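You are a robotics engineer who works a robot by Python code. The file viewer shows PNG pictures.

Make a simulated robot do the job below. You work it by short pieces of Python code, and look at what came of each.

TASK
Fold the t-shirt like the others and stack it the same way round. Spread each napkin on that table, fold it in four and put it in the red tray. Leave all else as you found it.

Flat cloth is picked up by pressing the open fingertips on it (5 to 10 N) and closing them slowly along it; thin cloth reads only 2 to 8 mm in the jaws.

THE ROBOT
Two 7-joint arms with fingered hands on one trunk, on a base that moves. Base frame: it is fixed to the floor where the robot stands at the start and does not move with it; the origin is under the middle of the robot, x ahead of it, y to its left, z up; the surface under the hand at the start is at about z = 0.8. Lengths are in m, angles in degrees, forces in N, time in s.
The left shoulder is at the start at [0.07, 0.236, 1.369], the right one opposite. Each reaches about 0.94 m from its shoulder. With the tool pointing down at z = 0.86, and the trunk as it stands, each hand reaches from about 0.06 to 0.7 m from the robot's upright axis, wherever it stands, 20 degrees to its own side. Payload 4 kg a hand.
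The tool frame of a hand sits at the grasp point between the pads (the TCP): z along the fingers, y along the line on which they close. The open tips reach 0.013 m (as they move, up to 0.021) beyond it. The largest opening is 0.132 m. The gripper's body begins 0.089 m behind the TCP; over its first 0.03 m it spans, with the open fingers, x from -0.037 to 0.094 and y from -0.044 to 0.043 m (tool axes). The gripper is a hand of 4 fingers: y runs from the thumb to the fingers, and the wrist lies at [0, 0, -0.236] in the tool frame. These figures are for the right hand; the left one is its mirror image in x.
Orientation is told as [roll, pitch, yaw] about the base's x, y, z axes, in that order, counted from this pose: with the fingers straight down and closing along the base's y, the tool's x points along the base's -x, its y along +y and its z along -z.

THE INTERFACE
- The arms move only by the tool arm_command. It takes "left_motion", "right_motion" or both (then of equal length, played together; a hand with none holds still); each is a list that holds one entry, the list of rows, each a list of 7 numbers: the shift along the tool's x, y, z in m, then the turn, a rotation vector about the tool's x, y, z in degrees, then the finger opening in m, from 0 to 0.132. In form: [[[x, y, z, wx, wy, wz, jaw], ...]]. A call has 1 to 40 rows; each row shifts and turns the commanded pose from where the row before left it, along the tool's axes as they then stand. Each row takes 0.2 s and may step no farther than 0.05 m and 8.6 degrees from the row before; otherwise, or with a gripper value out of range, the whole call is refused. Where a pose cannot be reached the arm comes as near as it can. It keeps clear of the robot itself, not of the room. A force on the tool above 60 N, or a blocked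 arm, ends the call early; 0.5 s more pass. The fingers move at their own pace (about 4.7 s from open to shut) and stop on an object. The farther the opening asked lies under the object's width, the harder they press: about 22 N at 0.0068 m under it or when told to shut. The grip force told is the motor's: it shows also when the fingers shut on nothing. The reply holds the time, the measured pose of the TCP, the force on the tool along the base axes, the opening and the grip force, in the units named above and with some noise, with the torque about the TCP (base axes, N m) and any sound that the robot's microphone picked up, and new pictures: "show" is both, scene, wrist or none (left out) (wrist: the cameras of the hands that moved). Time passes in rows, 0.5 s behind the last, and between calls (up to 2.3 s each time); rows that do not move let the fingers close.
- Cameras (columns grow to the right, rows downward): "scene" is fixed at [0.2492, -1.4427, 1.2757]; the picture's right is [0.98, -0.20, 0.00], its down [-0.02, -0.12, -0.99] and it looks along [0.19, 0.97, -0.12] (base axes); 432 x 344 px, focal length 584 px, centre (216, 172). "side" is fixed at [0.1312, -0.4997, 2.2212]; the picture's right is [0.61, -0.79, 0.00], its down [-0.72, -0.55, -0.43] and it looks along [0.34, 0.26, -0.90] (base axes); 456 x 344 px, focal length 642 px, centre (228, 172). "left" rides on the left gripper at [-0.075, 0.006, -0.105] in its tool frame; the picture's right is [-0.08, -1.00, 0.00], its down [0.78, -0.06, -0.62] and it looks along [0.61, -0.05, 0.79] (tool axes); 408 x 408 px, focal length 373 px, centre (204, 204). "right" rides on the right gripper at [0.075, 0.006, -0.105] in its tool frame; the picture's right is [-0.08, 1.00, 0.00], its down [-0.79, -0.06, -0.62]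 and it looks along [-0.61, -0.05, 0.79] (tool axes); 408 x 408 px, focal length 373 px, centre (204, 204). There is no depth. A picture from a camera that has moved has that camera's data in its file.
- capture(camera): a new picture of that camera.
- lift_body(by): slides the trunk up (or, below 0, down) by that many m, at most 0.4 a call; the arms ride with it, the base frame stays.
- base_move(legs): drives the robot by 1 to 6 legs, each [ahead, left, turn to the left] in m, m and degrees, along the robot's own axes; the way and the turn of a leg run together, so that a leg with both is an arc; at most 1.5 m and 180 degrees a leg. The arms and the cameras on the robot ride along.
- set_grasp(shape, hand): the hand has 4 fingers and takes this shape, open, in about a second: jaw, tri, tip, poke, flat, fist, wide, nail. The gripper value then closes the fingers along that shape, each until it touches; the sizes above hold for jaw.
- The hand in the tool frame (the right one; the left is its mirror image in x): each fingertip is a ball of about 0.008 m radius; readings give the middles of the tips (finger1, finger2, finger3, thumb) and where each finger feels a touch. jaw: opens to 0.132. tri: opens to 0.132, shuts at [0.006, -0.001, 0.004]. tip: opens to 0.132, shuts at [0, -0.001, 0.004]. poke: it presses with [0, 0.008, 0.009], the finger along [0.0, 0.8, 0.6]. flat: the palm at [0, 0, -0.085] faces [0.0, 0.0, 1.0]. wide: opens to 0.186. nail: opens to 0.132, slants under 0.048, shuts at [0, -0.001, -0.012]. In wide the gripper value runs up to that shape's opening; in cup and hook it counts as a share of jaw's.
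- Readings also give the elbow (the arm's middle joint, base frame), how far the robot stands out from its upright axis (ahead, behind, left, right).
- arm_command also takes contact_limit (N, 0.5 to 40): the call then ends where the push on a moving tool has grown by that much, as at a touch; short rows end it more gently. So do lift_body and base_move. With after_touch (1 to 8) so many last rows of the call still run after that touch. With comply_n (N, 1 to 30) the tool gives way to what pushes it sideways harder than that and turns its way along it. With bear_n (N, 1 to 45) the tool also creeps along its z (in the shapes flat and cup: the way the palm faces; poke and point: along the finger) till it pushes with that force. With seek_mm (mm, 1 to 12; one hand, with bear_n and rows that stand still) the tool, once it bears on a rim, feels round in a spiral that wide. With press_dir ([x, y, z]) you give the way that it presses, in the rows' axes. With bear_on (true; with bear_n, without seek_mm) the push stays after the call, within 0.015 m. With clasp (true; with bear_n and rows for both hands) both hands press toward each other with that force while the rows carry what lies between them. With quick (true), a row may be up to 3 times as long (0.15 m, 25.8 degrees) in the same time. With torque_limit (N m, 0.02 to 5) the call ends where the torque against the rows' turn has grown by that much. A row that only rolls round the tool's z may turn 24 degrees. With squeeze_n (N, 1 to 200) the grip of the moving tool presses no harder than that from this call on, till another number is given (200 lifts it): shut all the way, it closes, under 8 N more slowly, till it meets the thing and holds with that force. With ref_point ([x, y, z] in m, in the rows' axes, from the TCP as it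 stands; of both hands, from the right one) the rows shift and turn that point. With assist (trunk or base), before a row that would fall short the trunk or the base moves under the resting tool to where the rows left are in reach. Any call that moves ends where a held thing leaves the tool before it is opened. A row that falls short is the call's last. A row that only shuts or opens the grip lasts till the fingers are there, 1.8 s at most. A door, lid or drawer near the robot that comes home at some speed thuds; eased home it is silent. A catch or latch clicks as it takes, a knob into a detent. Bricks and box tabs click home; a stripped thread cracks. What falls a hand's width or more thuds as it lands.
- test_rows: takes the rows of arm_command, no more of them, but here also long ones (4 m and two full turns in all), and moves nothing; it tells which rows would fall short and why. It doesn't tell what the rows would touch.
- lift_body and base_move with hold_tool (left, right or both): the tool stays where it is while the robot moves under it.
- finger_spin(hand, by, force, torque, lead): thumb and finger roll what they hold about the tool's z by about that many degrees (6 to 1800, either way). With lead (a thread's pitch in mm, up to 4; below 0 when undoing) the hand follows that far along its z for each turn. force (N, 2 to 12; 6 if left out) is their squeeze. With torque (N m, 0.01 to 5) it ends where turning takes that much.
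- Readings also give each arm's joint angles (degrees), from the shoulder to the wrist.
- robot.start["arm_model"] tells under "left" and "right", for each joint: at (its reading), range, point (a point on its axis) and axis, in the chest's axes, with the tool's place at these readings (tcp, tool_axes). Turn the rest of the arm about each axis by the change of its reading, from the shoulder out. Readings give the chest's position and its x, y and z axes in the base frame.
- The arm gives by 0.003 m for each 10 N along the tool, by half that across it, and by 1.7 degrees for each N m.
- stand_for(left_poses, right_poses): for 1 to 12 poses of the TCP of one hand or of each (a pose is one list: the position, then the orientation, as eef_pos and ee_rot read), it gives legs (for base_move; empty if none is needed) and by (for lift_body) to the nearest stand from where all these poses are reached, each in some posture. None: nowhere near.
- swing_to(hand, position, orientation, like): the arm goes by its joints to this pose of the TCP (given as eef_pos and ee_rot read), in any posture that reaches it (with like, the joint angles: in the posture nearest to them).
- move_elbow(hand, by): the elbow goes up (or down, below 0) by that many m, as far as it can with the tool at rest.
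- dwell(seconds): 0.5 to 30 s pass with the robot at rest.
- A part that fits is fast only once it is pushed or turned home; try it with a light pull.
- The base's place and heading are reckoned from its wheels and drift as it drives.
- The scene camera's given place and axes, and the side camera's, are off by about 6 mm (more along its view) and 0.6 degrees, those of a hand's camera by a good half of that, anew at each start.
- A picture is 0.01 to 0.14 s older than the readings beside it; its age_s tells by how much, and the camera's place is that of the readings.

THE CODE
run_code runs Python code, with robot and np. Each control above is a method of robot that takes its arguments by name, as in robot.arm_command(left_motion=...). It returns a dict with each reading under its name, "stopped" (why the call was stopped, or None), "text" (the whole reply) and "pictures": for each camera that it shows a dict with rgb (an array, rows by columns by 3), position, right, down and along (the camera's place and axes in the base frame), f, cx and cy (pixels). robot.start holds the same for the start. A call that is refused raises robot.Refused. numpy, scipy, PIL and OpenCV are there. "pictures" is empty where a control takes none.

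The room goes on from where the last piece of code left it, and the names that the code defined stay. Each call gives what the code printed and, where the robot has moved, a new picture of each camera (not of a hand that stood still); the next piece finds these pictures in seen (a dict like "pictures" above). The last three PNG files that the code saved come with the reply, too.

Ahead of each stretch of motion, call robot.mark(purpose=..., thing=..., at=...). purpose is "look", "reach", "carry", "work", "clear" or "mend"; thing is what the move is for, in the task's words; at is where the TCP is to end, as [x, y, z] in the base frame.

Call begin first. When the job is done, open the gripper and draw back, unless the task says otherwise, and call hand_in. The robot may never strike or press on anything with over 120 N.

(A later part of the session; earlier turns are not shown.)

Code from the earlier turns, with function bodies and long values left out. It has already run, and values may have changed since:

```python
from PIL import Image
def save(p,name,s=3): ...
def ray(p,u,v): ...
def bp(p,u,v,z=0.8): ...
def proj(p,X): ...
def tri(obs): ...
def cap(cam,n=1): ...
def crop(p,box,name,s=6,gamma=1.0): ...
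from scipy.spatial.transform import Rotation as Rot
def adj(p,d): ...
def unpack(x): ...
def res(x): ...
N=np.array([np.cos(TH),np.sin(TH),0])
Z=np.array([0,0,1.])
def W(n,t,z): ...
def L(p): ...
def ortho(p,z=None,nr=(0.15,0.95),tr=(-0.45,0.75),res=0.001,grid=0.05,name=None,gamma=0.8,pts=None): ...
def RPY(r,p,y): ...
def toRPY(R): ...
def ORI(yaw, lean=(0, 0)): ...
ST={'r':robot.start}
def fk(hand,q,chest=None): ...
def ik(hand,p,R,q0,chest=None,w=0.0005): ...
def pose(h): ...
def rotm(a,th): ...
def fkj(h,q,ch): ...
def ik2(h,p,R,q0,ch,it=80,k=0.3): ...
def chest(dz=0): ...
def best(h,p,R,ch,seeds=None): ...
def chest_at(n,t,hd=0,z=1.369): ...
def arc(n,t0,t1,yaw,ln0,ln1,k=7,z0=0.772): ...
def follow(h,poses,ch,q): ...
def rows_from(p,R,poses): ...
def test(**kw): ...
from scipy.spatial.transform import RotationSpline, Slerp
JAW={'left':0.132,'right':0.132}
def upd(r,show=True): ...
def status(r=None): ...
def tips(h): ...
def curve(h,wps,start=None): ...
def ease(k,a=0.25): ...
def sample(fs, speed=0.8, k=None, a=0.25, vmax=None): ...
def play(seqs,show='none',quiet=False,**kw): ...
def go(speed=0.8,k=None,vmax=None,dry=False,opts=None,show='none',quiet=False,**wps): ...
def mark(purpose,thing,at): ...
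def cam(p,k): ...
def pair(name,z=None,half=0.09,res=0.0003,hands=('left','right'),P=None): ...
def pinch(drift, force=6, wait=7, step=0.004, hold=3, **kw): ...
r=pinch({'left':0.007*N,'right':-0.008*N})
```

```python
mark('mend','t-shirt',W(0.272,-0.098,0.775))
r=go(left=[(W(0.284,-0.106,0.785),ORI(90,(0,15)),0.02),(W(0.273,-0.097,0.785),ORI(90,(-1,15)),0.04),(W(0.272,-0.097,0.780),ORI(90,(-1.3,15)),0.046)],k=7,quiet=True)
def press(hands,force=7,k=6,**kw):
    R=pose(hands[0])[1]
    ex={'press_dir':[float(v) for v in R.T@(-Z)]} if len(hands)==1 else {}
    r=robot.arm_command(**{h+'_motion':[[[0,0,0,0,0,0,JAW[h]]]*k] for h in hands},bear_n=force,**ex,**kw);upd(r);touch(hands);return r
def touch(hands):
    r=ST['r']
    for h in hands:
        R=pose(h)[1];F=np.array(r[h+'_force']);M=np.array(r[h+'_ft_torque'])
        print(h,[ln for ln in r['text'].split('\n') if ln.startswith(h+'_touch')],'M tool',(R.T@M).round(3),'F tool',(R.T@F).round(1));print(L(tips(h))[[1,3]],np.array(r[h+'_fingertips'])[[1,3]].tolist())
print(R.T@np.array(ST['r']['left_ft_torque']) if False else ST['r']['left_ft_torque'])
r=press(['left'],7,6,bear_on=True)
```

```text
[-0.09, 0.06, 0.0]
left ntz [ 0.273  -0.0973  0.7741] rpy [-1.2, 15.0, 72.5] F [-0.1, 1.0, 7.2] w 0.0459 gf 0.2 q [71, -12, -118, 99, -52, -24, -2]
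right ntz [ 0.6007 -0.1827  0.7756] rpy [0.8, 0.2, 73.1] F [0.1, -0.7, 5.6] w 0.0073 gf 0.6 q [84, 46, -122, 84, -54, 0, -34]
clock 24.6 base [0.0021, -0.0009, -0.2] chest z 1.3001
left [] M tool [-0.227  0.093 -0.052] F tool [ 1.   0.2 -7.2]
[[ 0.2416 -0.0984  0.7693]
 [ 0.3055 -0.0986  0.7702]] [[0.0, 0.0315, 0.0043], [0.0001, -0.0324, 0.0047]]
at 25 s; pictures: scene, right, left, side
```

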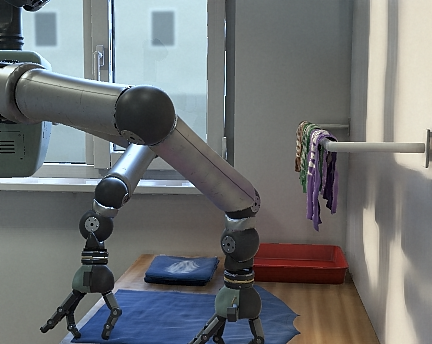

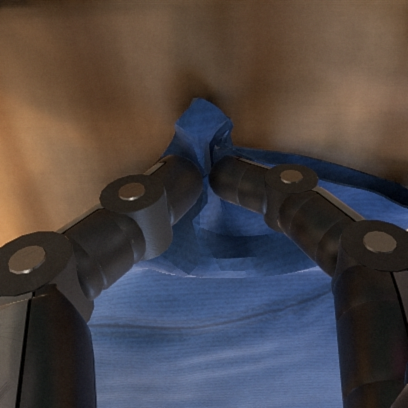

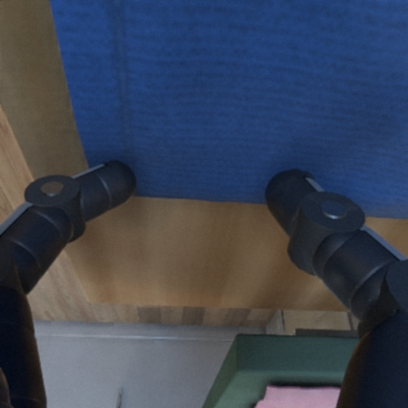

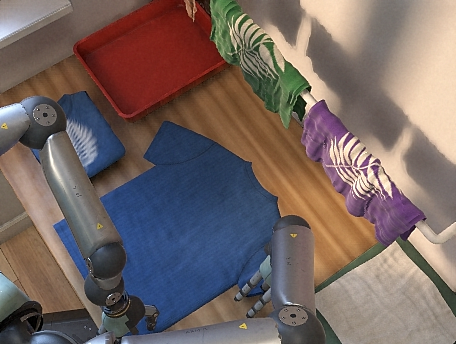

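```python
p,R=pose('left');w=np.degrees(Rot.from_matrix(R.T@ORI(89.7,(-0.4,15))).as_rotvec());print(w)
r=robot.arm_command(left_motion=[[[0,0,0,float(w[0]),0,0,0.046]]+[[0,0,0,0,0,0,0.046]]*3],bear_n=8,bear_on=True,press_dir=[float(v) for v in R.T@(-Z)]);upd(r);touch(['left']);print(r['text'])
```

```text
[-0.7269 -0.0016  0.0623]
left ntz [ 0.2726 -0.0971  0.7743] rpy [-0.3, 15.1, 72.7] F [1.5, 0.9, 8.0] w 0.0446 gf 0.0 q [71, -12, -118, 99, -52, -22, -2]
right ntz [ 0.6008 -0.1827  0.7756] rpy [0.8, 0.2, 73.1] F [-0.1, -0.8, 5.7] w 0.0073 gf 0.2 q [84, 46, -122, 84, -54, 0, -34]
clock 25.9 base [0.0021, -0.0009, -0.2] chest z 1.3
left [] M tool [-0.266  0.093 -0.031] F tool [ 0.8 -1.2 -8.1]
[[ 0.2432 -0.0996  0.768 ]
 [ 0.3064 -0.0967  0.7709]] [[0.0008, 0.0294, 0.0066], [-0.0013, -0.0338, 0.0033]]
clock: 25.9
left_eef_pos: [0.2317, -0.1734, 0.7743]
left_ee_rot: [-0.3, 15.1, 72.7]
left_force: [1.5, 0.9, 8.0]
left_mean force: [1.17, 1.23, 8.36]
left_still pressing with: 8
left_ft_torque: [-0.01, 0.28, -0.04]
left_grip_width: 0.0446
left_gripper_force: 0.0
left_shape: tip
left_fingertips: [[-0.0229, 0.1031, -0.0119], [0.0008, 0.0294, 0.0066], [0.023, 0.0979, -0.0079], [-0.0013, -0.0338, 0.0033]]
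left_joint angles: [71.3, -11.6, -118.1, 99.1, -52.5, -22.5, -2.3]
left_elbow: [0.3821, 0.1389, 1.179]
right_eef_pos: [0.5199, -0.3522, 0.7756]
right_ee_rot: [0.8, 0.2, 73.1]
right_force: [-0.1, -0.8, 5.7]
right_mean force: [-0.06, -0.87, 5.57]
right_ft_torque: [-0.05, -0.06, 0.0]
right_grip_width: 0.0073
right_gripper_force: 0.2
right_shape: tip
right_fingertips: [[0.0233, 0.0972, -0.0073], [0.0, 0.0084, 0.0043], [-0.0228, 0.098, -0.0069], [-0.0004, -0.0122, 0.0034]]
right_touch: [-, -, -, [-0.0044, -0.0123, 0.0136]]
right_joint angles: [84.4, 46.3, -121.9, 84.1, -54.3, 0.0, -34.4]
right_elbow: [0.326, -0.4681, 1.258]
left joints allow a turn about the tool's z of: [180.0, -200.0]
trunk travel left (down, up): [-0.778, 0.162]
robot x, y, heading: [0.0021, -0.0009, -0.2]
stands out: [0.58, 0.29, 0.3, 0.55]
chest position: [0.0035, -0.002, 1.3]
chest axes: [[1.0, 0.0, -0.0027], [0.0, 1.0, 0.0014], [0.0027, -0.0014, 1.0]]
at 26 s; pictures: scene, side
```

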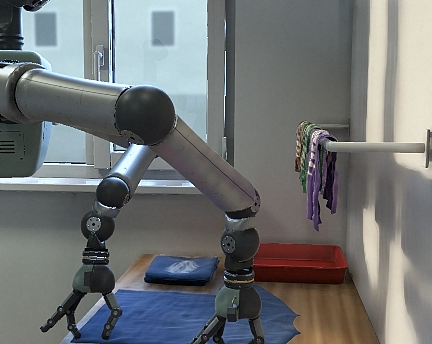

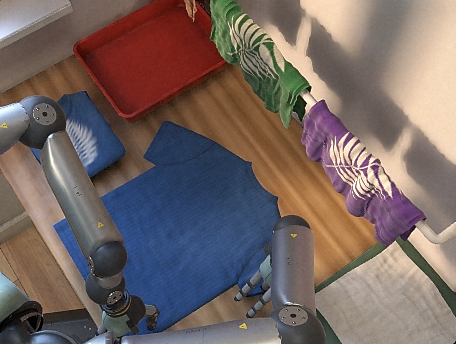

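```python
p,R=pose('left');k=11;d=R.T@(0.006*N)/k
rows=[[0,0,0,-0.6,0,0,0.046]]+[[0,0,0,0,0,0,0.046]]*2+[[float(d[0]),float(d[1]),float(d[2]),0,0,0,float(max(0,0.046*(1-(i+1)/k)))] for i in range(k)]+[[0,0,0,0,0,0,0]]*3
r=robot.arm_command(left_motion=[rows],bear_n=8,press_dir=[float(v) for v in R.T@(-Z)]);JAW['left']=0;upd(r);touch(['left'])
```

```text
left ntz [ 0.2783 -0.0972  0.7722] rpy [-0.3, 15.1, 72.7] F [-0.2, 2.7, 7.8] w 0.0116 gf 22.0 q [71, -12, -118, 98, -52, -22, -3]
right ntz [ 0.6006 -0.1825  0.7756] rpy [0.8, 0.2, 73.1] F [0.0, -0.6, 5.2] w 0.0076 gf 0.4 q [84, 46, -122, 84, -54, 0, -34]
clock 32.6 base [0.0021, -0.0009, -0.2] chest z 1.3001
left [] M tool [ 0.021  0.162 -0.006] F tool [-0.4  1.  -8.2]
[[ 0.2729 -0.098   0.7712]
 [ 0.2884 -0.0978  0.7717]] [[0.0006, 0.0054, 0.0012], [0.0005, -0.0101, 0.0007]]
at 33 s; pictures: scene, left, side
```

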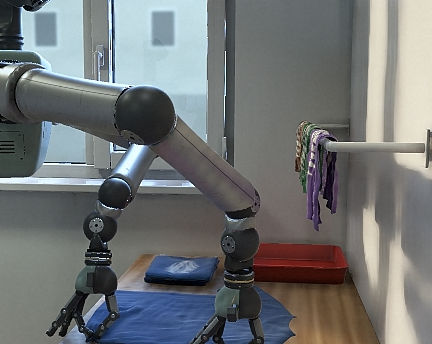

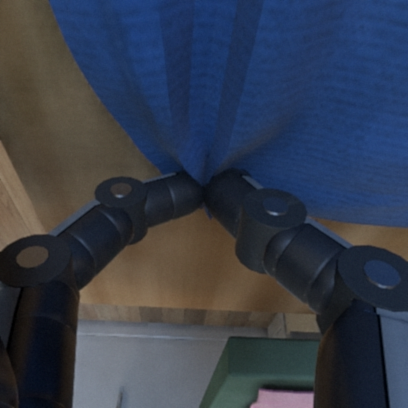

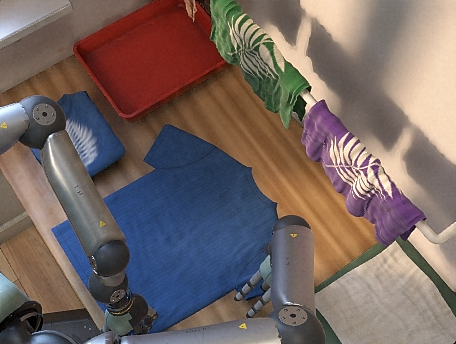

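```python
mark('work','t-shirt',pose('right')[0])
r=robot.arm_command(right_motion=[[[0,0,0,0,0,0,0]]*2]);JAW['right']=0;upd(r)
print(r['right_fingertips'],r['left_fingertips'])
S=cam(cap('side',3),'side');ortho(S,name='o_side.png',tr=(-0.3,0.65),nr=(0.15,0.85))
B={k:cap(k,2) for k in ['right','left']}
pair('pair.png',z=0.763,P=B)
```

```text
left ntz [ 0.2783 -0.0972  0.7723] rpy [-0.3, 15.1, 72.7] F [-0.2, 2.9, 8.0] w 0.0116 gf 22.4 q [71, -12, -118, 98, -52, -22, -3]
right ntz [ 0.6002 -0.1823  0.7752] rpy [0.9, 0.2, 73.2] F [-0.2, 0.3, 3.3] w 0.0066 gf 22.3 q [84, 46, -122, 84, -54, 0, -34]
clock 33.8 base [0.0021, -0.0009, -0.2] chest z 1.3001
[[0.0229, 0.0898, -0.0023], [0.0002, 0.0071, 0.0031], [-0.0232, 0.0851, 0.0001], [-0.0004, -0.0104, 0.0016]] [[-0.0227, 0.0779, 0.0045], [0.0006, 0.0054, 0.0012], [0.0232, 0.089, -0.001], [0.0005, -0.0101, 0.0007]]
at 34 s; pictures: scene, side, o_side.png, pair.png
```

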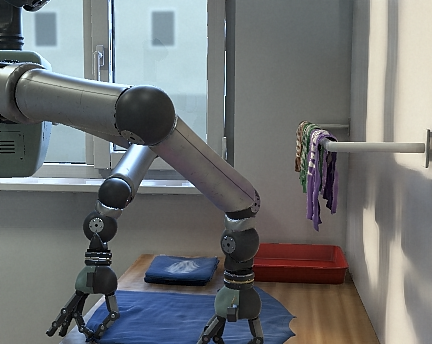

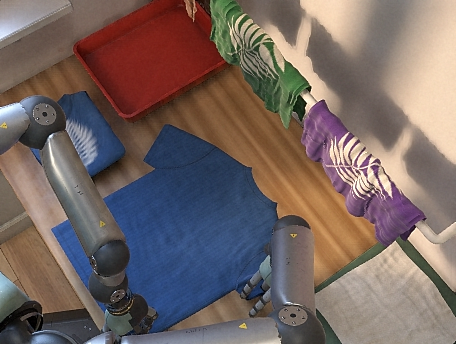

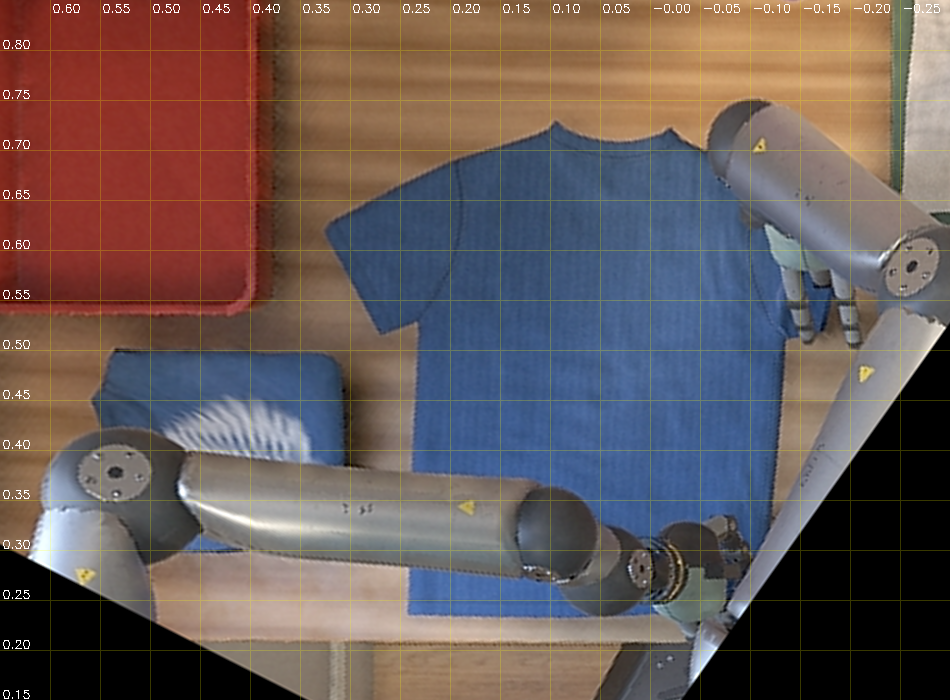

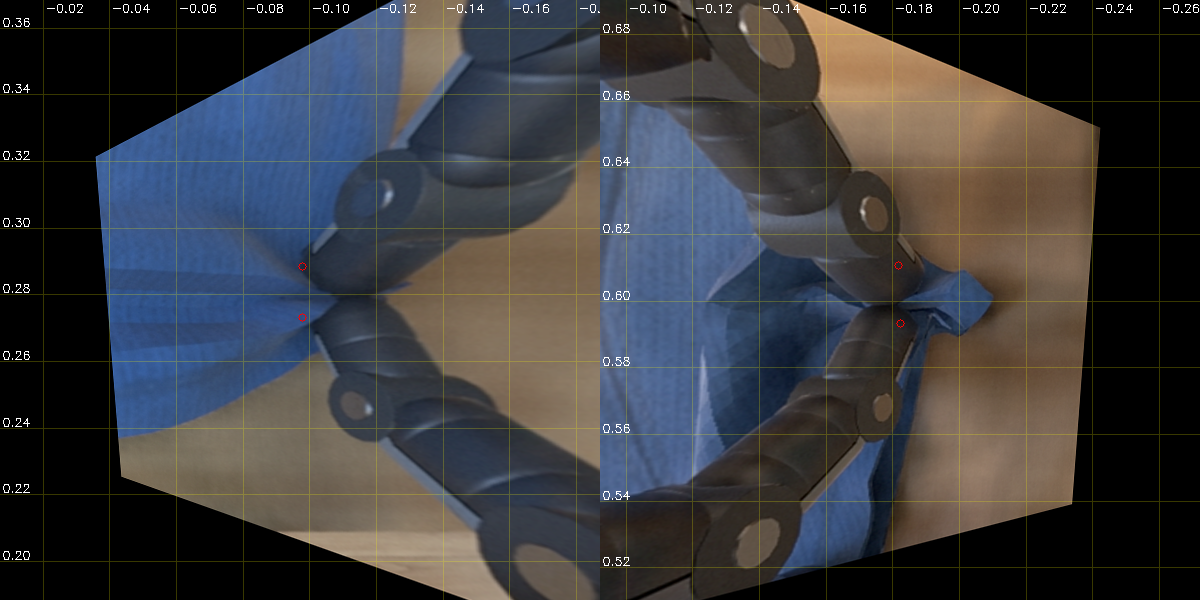

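```python
def arcf(h,p1,R1,hf=0.8,s0=0,s1=1,start=None,hgt=None):
    p0,Ra=start or pose(h);p1=np.asarray(p1);r=np.linalg.norm((p1-p0)[:2])/2;sl=Slerp([0,1],Rot.from_matrix([Ra,R1]));hh=hf*r if hgt is None else hgt
    def f(s):
        s=s0+(s1-s0)*s;u=(1-np.cos(np.pi*s))/2
        return p0+(p1-p0)*u+Z*hh*np.sin(np.pi*s),sl(min(1,max(0,s))).as_matrix(),0.0
    return f
def dry(seqs):
    t=robot.test_rows(**{h+'_motion':[rows_from(*pose(h),ps[:40])] for h,ps in seqs.items()})['text'];t=t.split('fingertips at')[0];print(len(next(iter(seqs.values()))),t);return 'every row' in t
st={h:pose(h) for h in('left','right')}
E={'right':(W(0.589,0.092,0.787),ORI(89,(0,8))),'left':(W(0.274,0.019,0.783),ORI(89,(0,30)))}
ok=dry(sample({h:arcf(h,*E[h],start=st[h]) for h in E},vmax=0.025))
if ok:
    mark('work','t-shirt',E['right'][0])
    r=play(sample({h:arcf(h,*E[h],start=st[h],s1=0.62) for h in E},vmax=0.022))
    ortho(cam(cap('side',2),'side'),name='o_side.png',tr=(-0.3,0.65),nr=(0.15,0.85))
```

```text
22 every row is in reach
left 
left ntz [ 0.276  -0.017   0.8203] rpy [-0.2, 24.1, 72.2] F [1.4, 0.9, -0.2] w 0.0112 gf 22.0 q [76, 10, -116, 117, -44, -22, -13]
right ntz [0.5924 0.0055 0.8838] rpy [0.0, 5.0, 72.2] F [-0.5, 0.1, -0.1] w 0.0066 gf 22.0 q [93, 23, -114, 82, -73, 4, -13]
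clock 37.5 base [0.0021, -0.0009, -0.2] chest z 1.2985
at 38 s; pictures: scene, right, left, side, o_side.png
```

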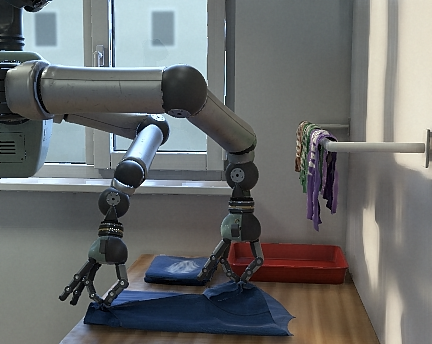

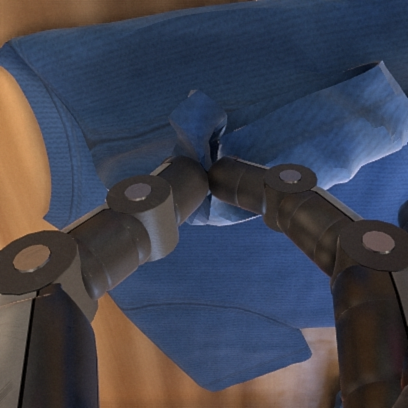

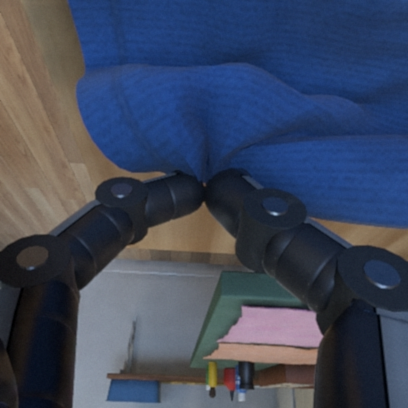

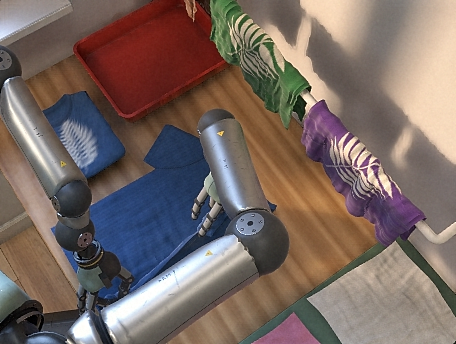

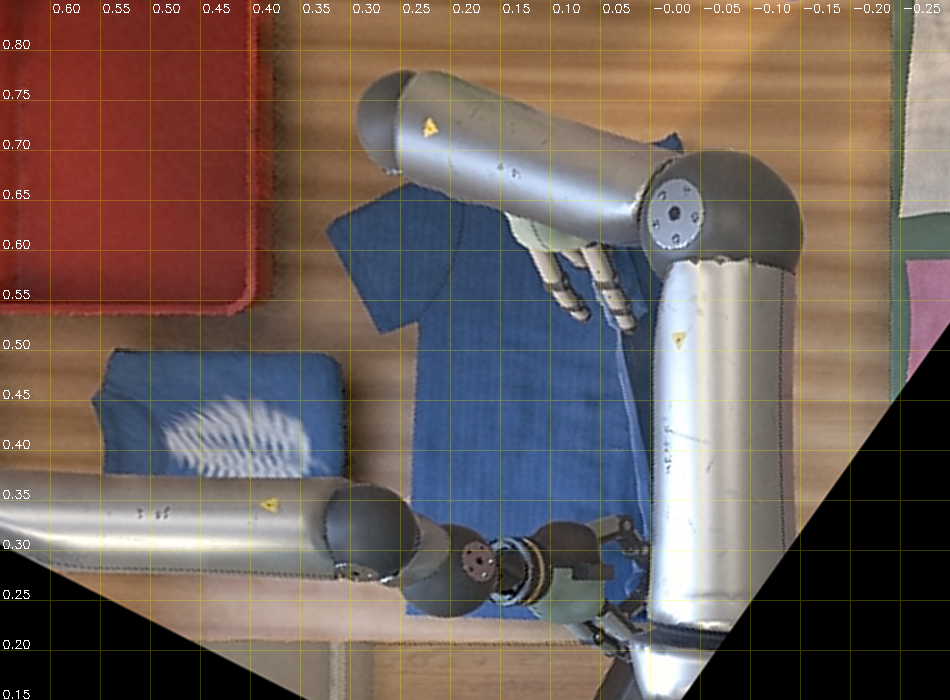

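```python
r=play(sample({h:arcf(h,*E[h],start=st[h],s0=0.62) for h in E},vmax=0.02))
ortho(cam(cap('side',2),'side'),name='o_side.png',tr=(-0.3,0.65),nr=(0.15,0.85))
crop(cap('scene',2),(50,230,330,344),'scene_c.png',5,0.7)
```

```text
left ntz [0.2747 0.0185 0.7826] rpy [-0.4, 30.1, 71.8] F [1.3, 1.1, 0.2] w 0.0112 gf 21.4 q [71, 21, -122, 115, -31, -19, -31]
right ntz [0.5894 0.0908 0.7873] rpy [-0.1, 8.3, 72.0] F [-0.9, 0.3, 0.1] w 0.0066 gf 22.5 q [81, 1, -119, 52, -69, 7, -17]
clock 41.1 base [0.0021, -0.0009, -0.2] chest z 1.2998
at 41 s; pictures: scene, right, left, side, o_side.png, scene_c.png
```

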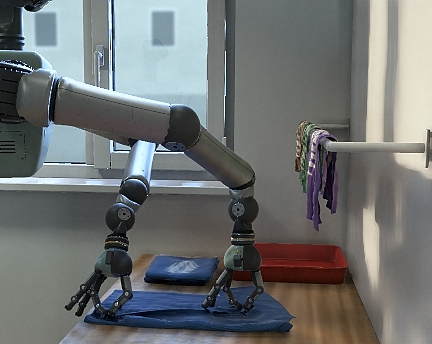

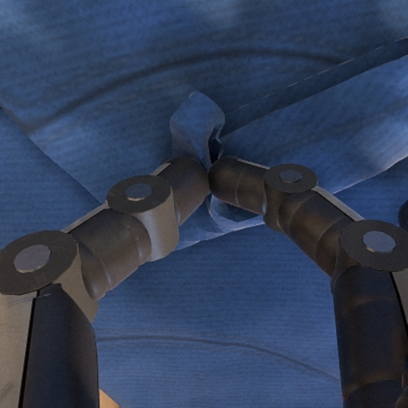

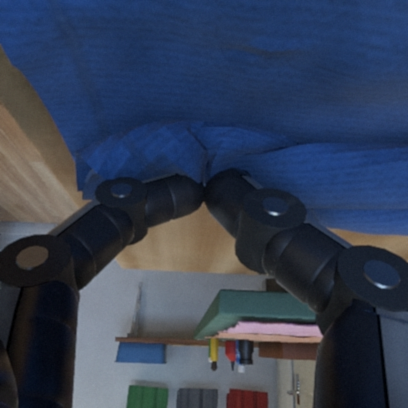

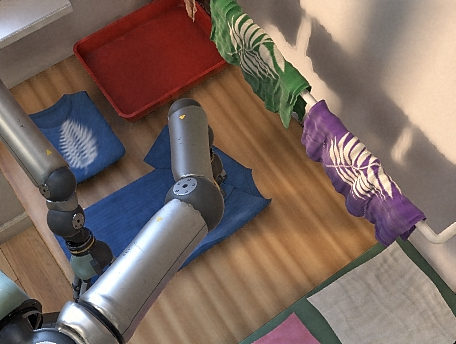

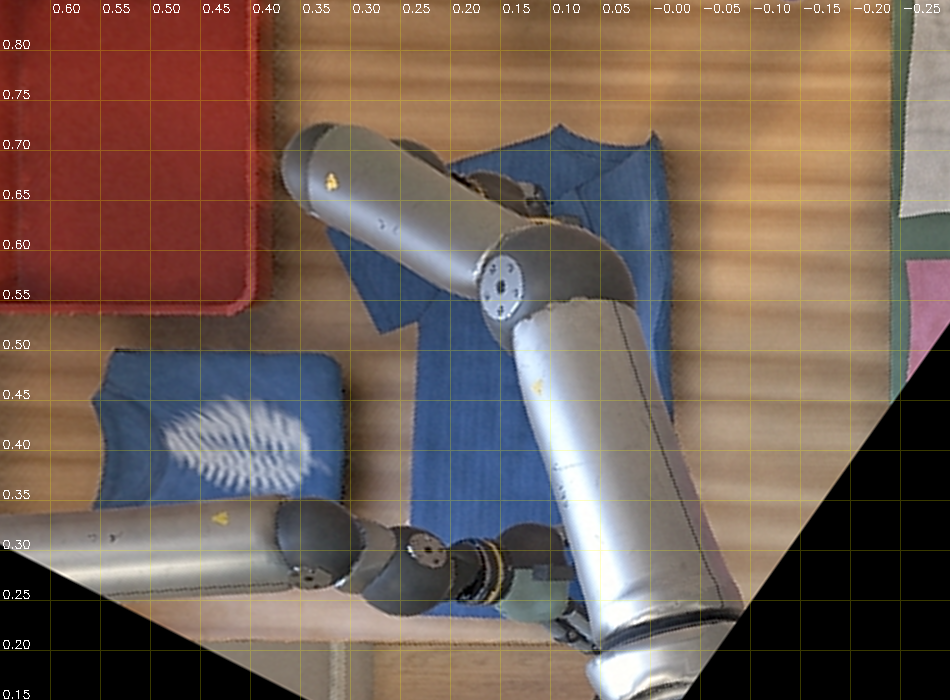

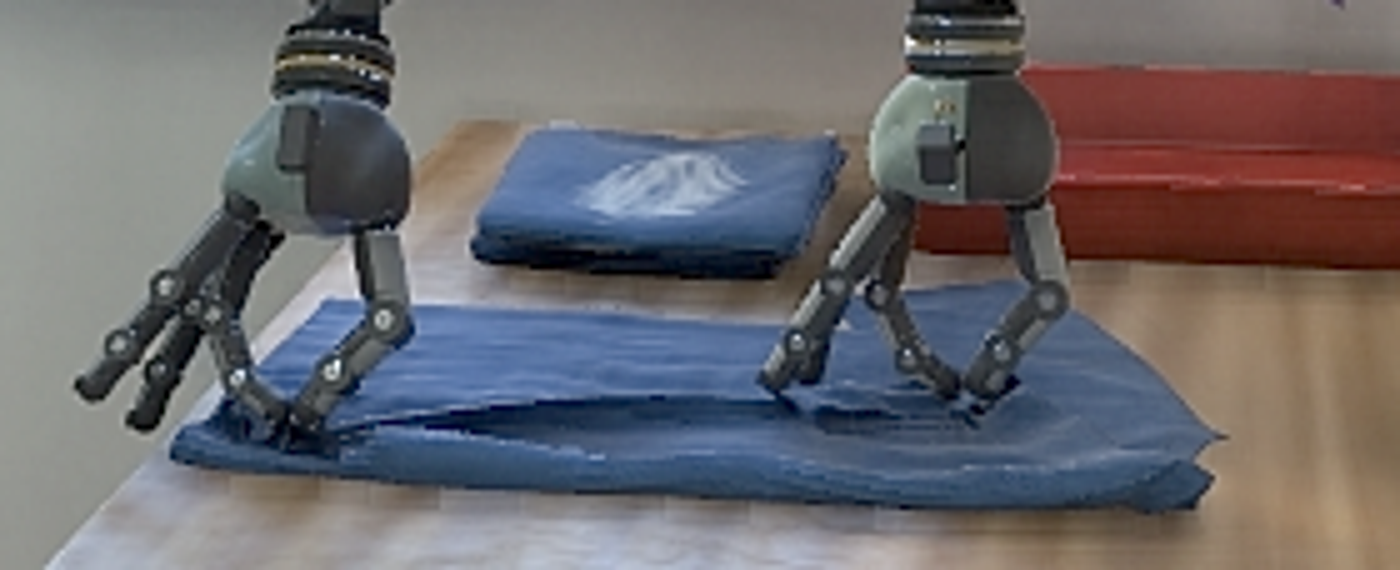

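```python
Sc=cam(cap('scene',3),'scene')
for u,v in[(172,462),(400,483),(700,495),(1000,503),(1200,510)]:
    print([L(bp(Sc,50+u/5,230+v/5,z)).round(3) for z in(0.760,0.764)])
B={k:cap(k,2) for k in ['right','left']}
crop(B['left'],(40,60,408,300),'l_c.png',4,0.55);crop(B['right'],(0,0,408,300),'r_c.png',3,0.6)
for u,v in[(300,229),(350,232),(405,235)]: print([L(bp(B['left'],u,v,z)).round(3) for z in(0.77,0.78)])
crop(cap('side',3),(130,150,300,300),'side_c.png',6,0.6)
```

```text
[array([ 0.227, -0.003,  0.76 ]), array([ 0.23 , -0.013,  0.764])]
[array([ 0.34 , -0.016,  0.76 ]), array([ 0.343, -0.026,  0.764])]
[array([ 0.481, -0.014,  0.76 ]), array([ 0.483, -0.024,  0.764])]
[array([ 0.62 , -0.007,  0.76 ]), array([ 0.62 , -0.017,  0.764])]
[array([ 0.711, -0.004,  0.76 ]), array([ 0.711, -0.014,  0.764])]
[array([ 0.331, -0.058,  0.77 ]), array([ 0.322, -0.029,  0.78 ])]
[array([ 0.36 , -0.059,  0.77 ]), array([ 0.346, -0.03 ,  0.78 ])]
[array([ 0.392, -0.06 ,  0.77 ]), array([ 0.373, -0.03 ,  0.78 ])]
at 41 s; pictures: l_c.png, r_c.png, side_c.png
```

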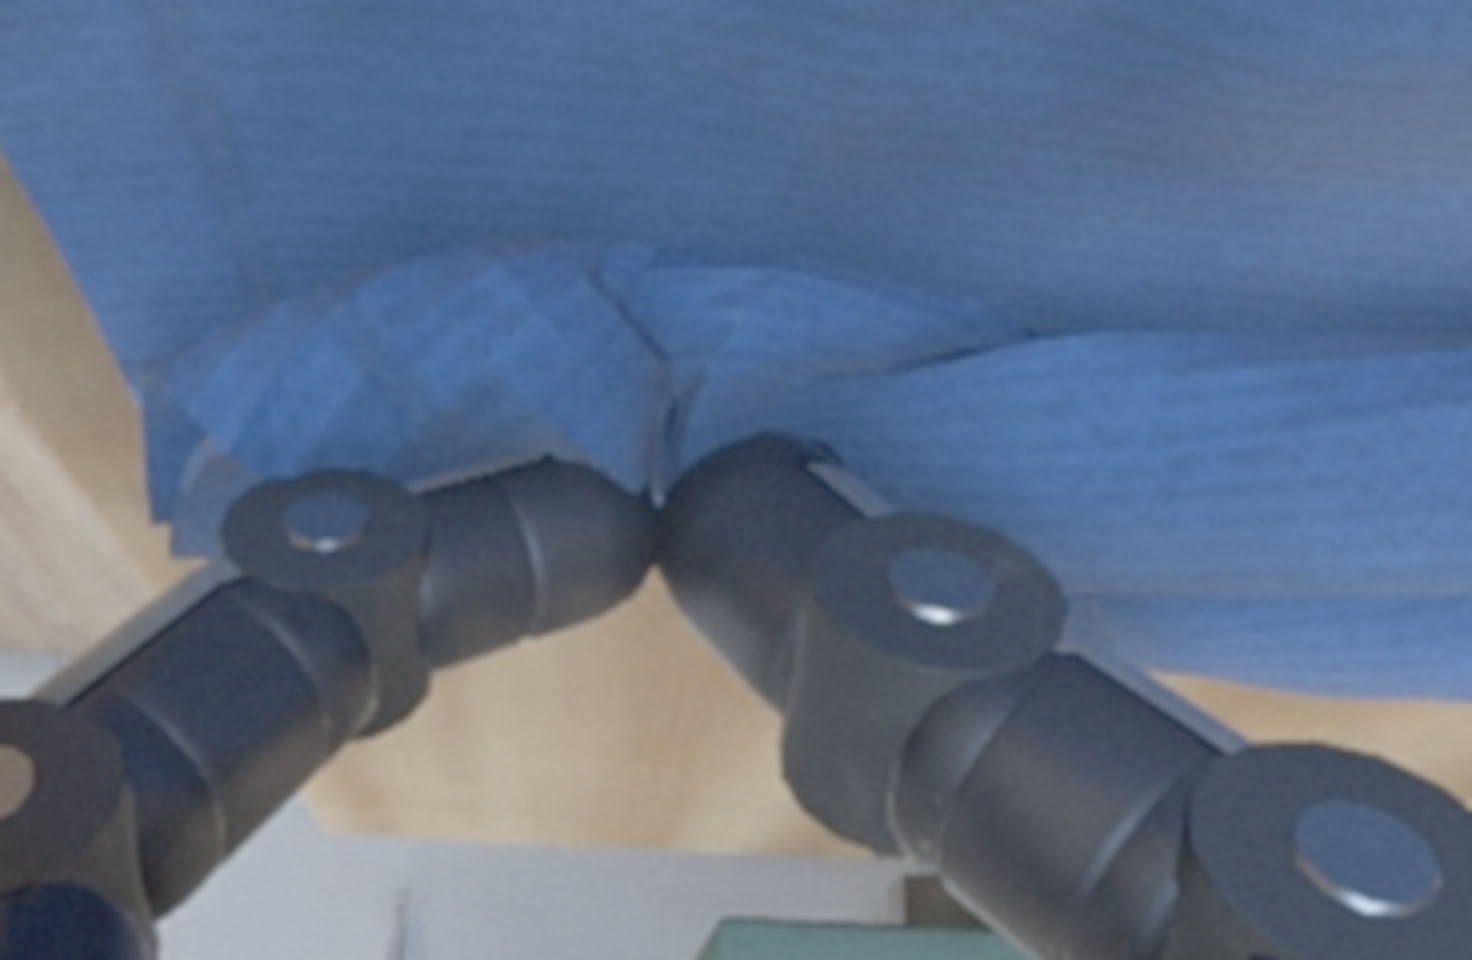

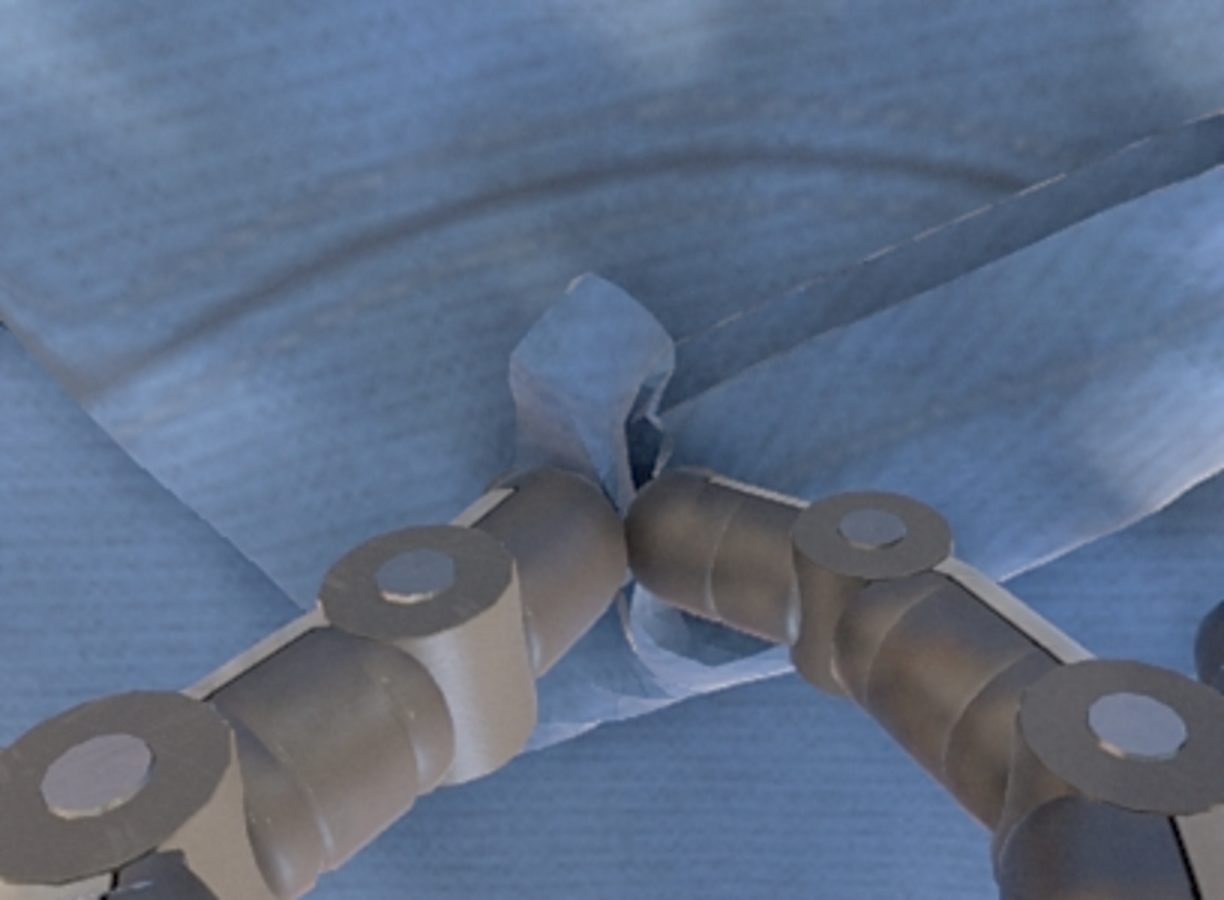

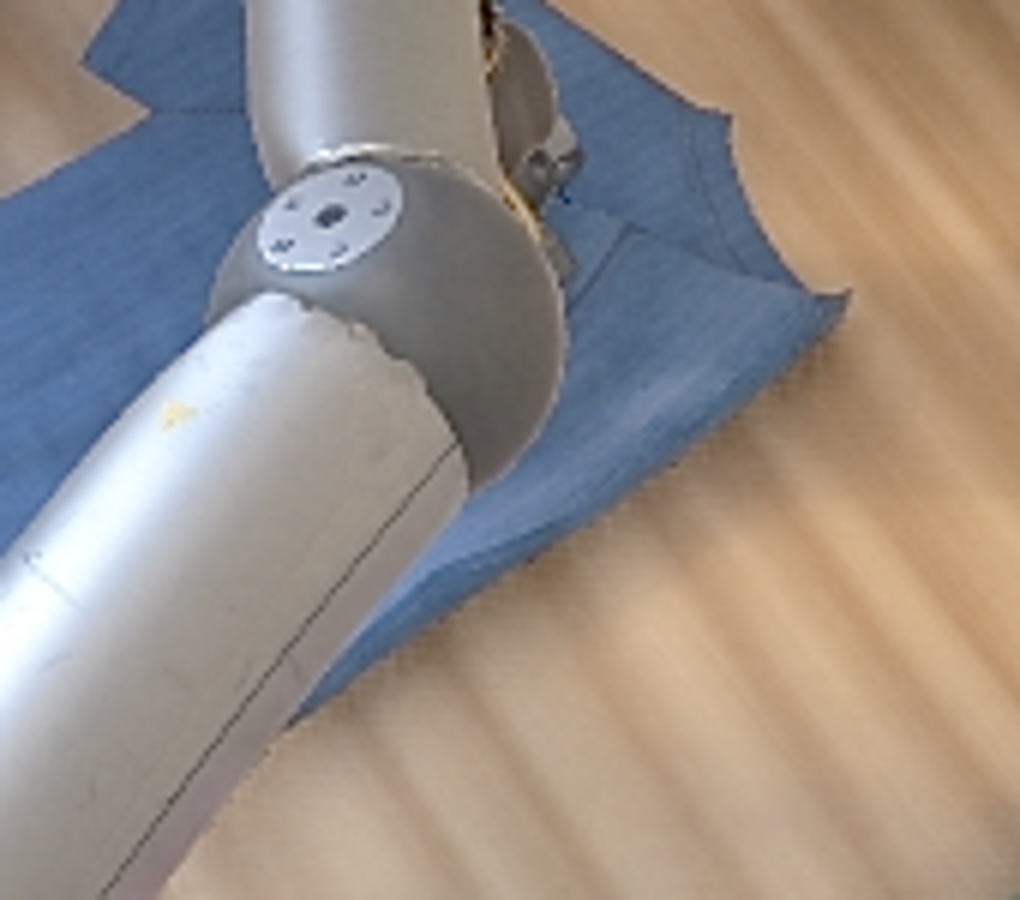

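```python
wp=dict(right=[(W(0.594,0.05,0.82),ORI(89,(0,20)),0),(W(0.597,0.025,0.812),ORI(89,(0,31)),0),(W(0.597,0.036,0.796),ORI(89,(0,37)),0)],
        left=[(W(0.277,-0.004,0.802),ORI(89,(0,40)),0),(W(0.28,-0.016,0.803),ORI(89,(0,47)),0),(W(0.28,-0.008,0.797),ORI(89,(0,50)),0)])
seqs=sample({h:curve(h,w)[0] for h,w in wp.items()},vmax=0.016)
if dry(seqs):
    mark('mend','t-shirt',wp['right'][-1][0]);r=play(seqs)
    ortho(cam(cap('side',2),'side'),name='o_side.png',tr=(-0.3,0.65),nr=(0.15,0.85))
    Sc=cam(cap('scene',2),'scene');crop(Sc,(50,230,330,344),'scene_c.png',5,0.7)
```

```text
11 right hand would fall short: row 9, 10, 11 (row 9: joint 3, 5 at its end (1 is at the shoulder); short by 0.007 m and 3.0 degrees; another posture of the arm reaches the last pose; with assist the robot looks for a place from which the rows are in reach)
left
at 41 s; pictures: scene, side
```

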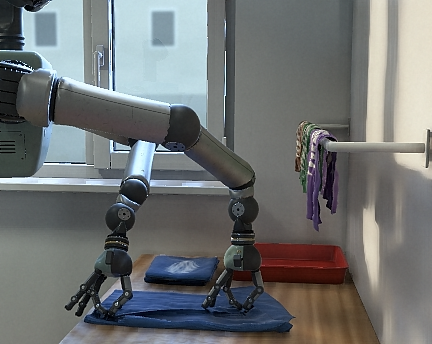

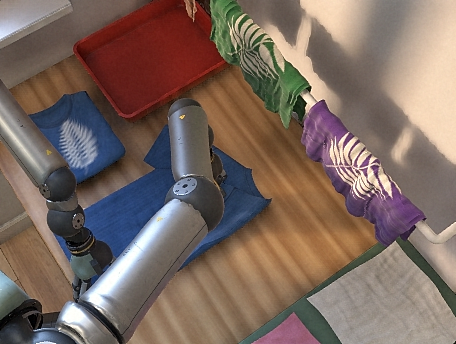

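```python
wp['right']=[(W(0.594,0.05,0.82),ORI(89,(0,18)),0),(W(0.597,0.024,0.812),ORI(89,(0,27)),0),(W(0.597,0.033,0.795),ORI(89,(0,30)),0)]
seqs=sample({h:curve(h,w)[0] for h,w in wp.items()},vmax=0.016)
def look(tr=(-0.3,0.65),nr=(0.15,0.85),z=None):
    global S,Sc
    S=cam(cap('side',3),'side');ortho(S,z=z,name='o_side.png',tr=tr,nr=nr,gamma=0.65)
    Sc=cam(cap('scene',3),'scene');crop(Sc,(50,230,350,344),'scene_c.png',5,0.7)
if dry(seqs):
    mark('mend','t-shirt',wp['right'][-1][0]);r=play(seqs);look()
```

```text
10 right hand would fall short: row 10 (row 10: joint 3, 5 at its end (1 is at the shoulder); short by 0.007 m and 1.0 degrees; another posture of the arm reaches the last pose; with assist the robot looks for a place from which the rows are in reach)
left
at 41 s; pictures: scene, side
```

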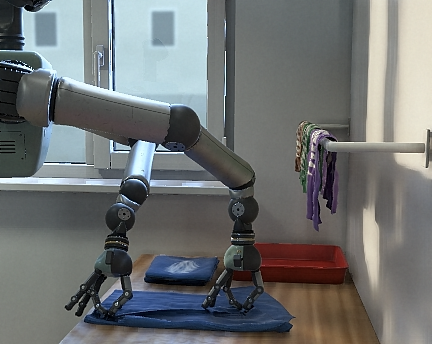

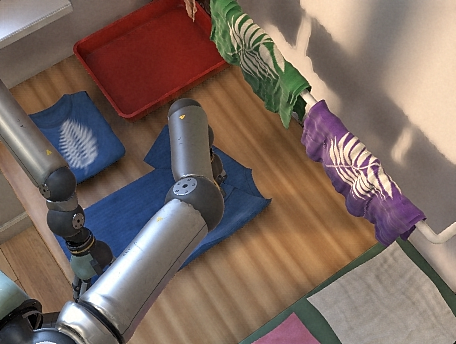

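```python
wp['right']=[(W(0.594,0.05,0.82),ORI(89,(0,16)),0),(W(0.596,0.022,0.812),ORI(89,(0,22)),0),(W(0.596,0.030,0.794),ORI(89,(0,24)),0)]
seqs=sample({h:curve(h,w)[0] for h,w in wp.items()},vmax=0.016)
if dry(seqs):
    mark('mend','t-shirt',wp['right'][-1][0]);r=play(seqs);look()
```

```text
9 every row is in reach
left 
left ntz [ 0.2797 -0.0078  0.7968] rpy [-1.3, 50.1, 71.1] F [1.7, 1.5, -0.8] w 0.0112 gf 21.9 q [64, 29, -120, 110, -14, -3, -47]
right ntz [0.5959 0.0303 0.7938] rpy [-0.5, 23.8, 71.5] F [-2.0, 0.1, 0.1] w 0.0066 gf 21.7 q [79, -7, -128, 38, -80, 11, -22]
clock 43.3 base [0.0021, -0.0009, -0.2] chest z 1.2997
at 43 s; pictures: scene, right, left, side, o_side.png, scene_c.png
```

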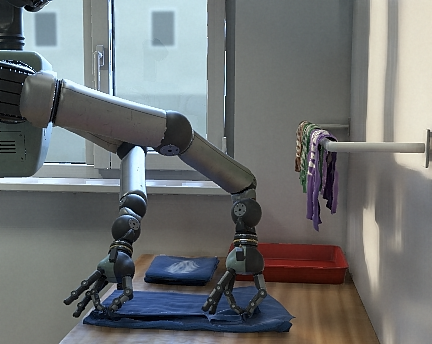

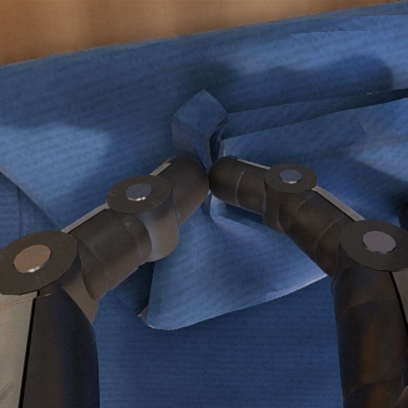

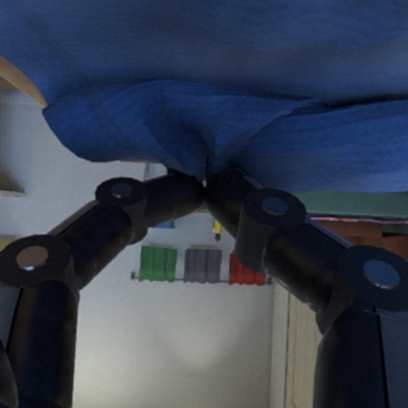

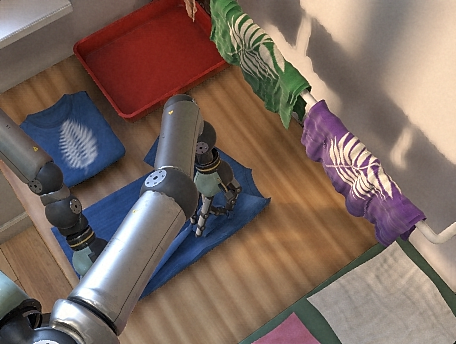

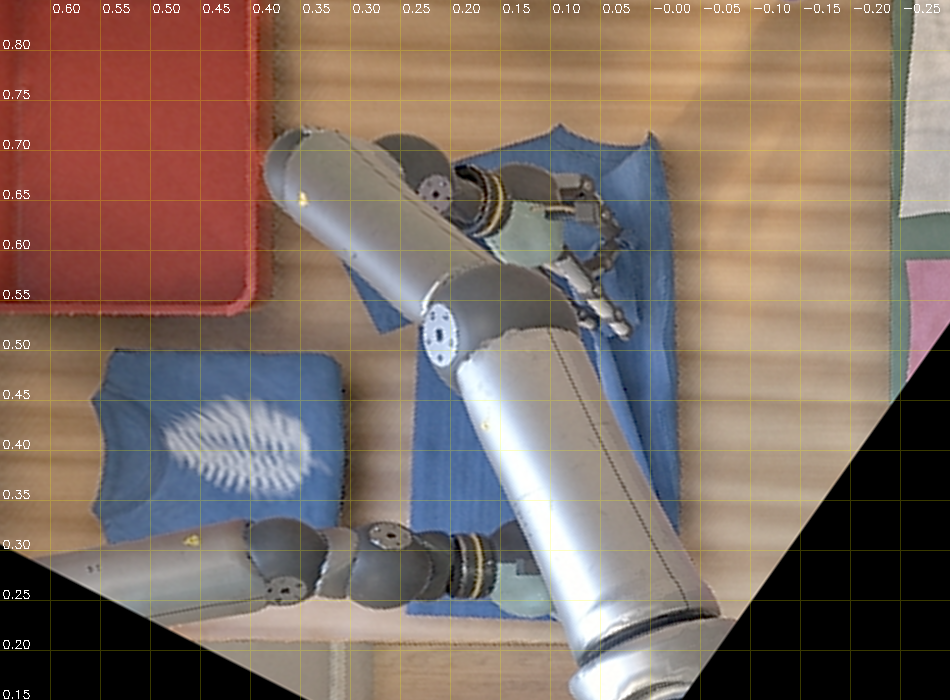

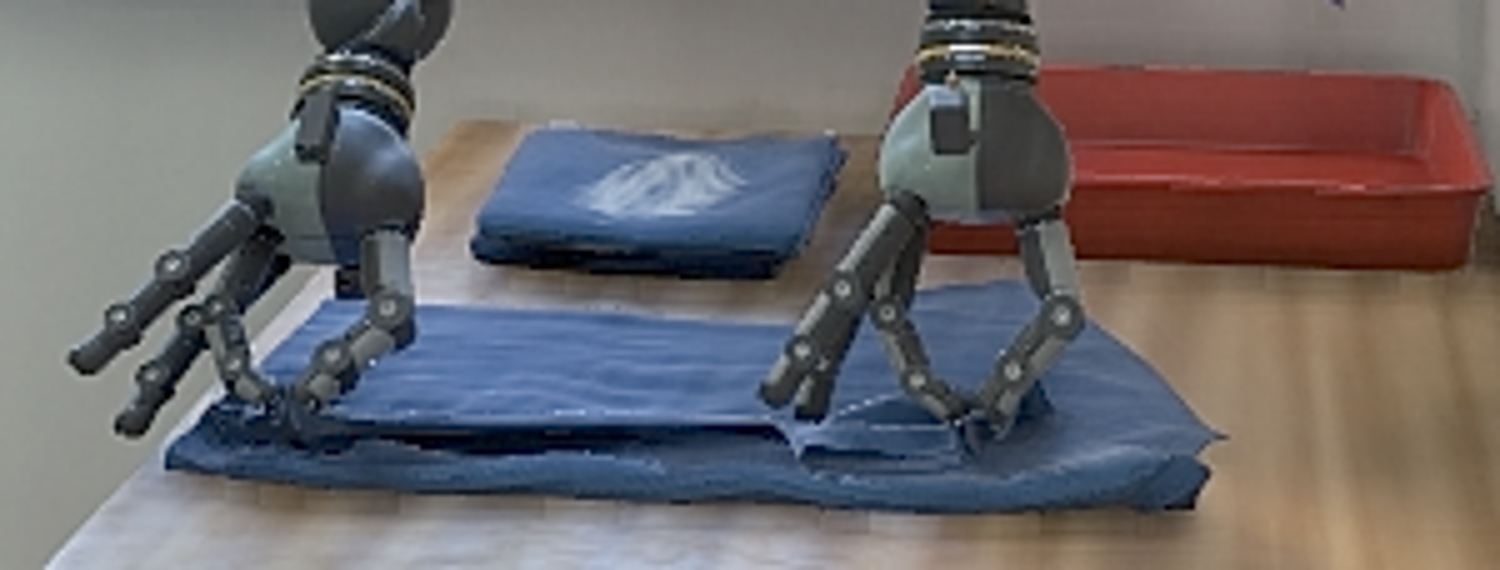

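```python
wp={'right':[(W(0.594,0.005,0.86),ORI(89,(0,14)),0),(W(0.592,-0.055,0.888),ORI(89,(0,5)),0),(W(0.591,-0.10,0.876),ORI(89,(0,0)),0)],
    'left':[(W(0.28,-0.022,0.803),ORI(89,(0,48)),0),(W(0.28,-0.035,0.803),ORI(89,(0,45)),0)]}
seqs=sample({h:curve(h,w)[0] for h,w in wp.items()},vmax=0.022)
if dry(seqs):
    mark('mend','t-shirt',wp['right'][-1][0]);r=play(seqs);look()
```

```text
12 every row is in reach
left 
left ntz [ 0.2803 -0.0359  0.8031] rpy [-1.0, 45.0, 71.2] F [1.7, 1.8, -0.7] w 0.0112 gf 22.1 q [66, 23, -120, 112, -18, -11, -40]
right ntz [ 0.5912 -0.1002  0.8758] rpy [0.2, 0.0, 71.9] F [0.0, 0.4, -0.1] w 0.0066 gf 21.4 q [96, 42, -119, 95, -65, 2, -20]
clock 46.7 base [0.0021, -0.0009, -0.2] chest z 1.2989
at 47 s; pictures: scene, right, left, side, o_side.png, scene_c.png
```

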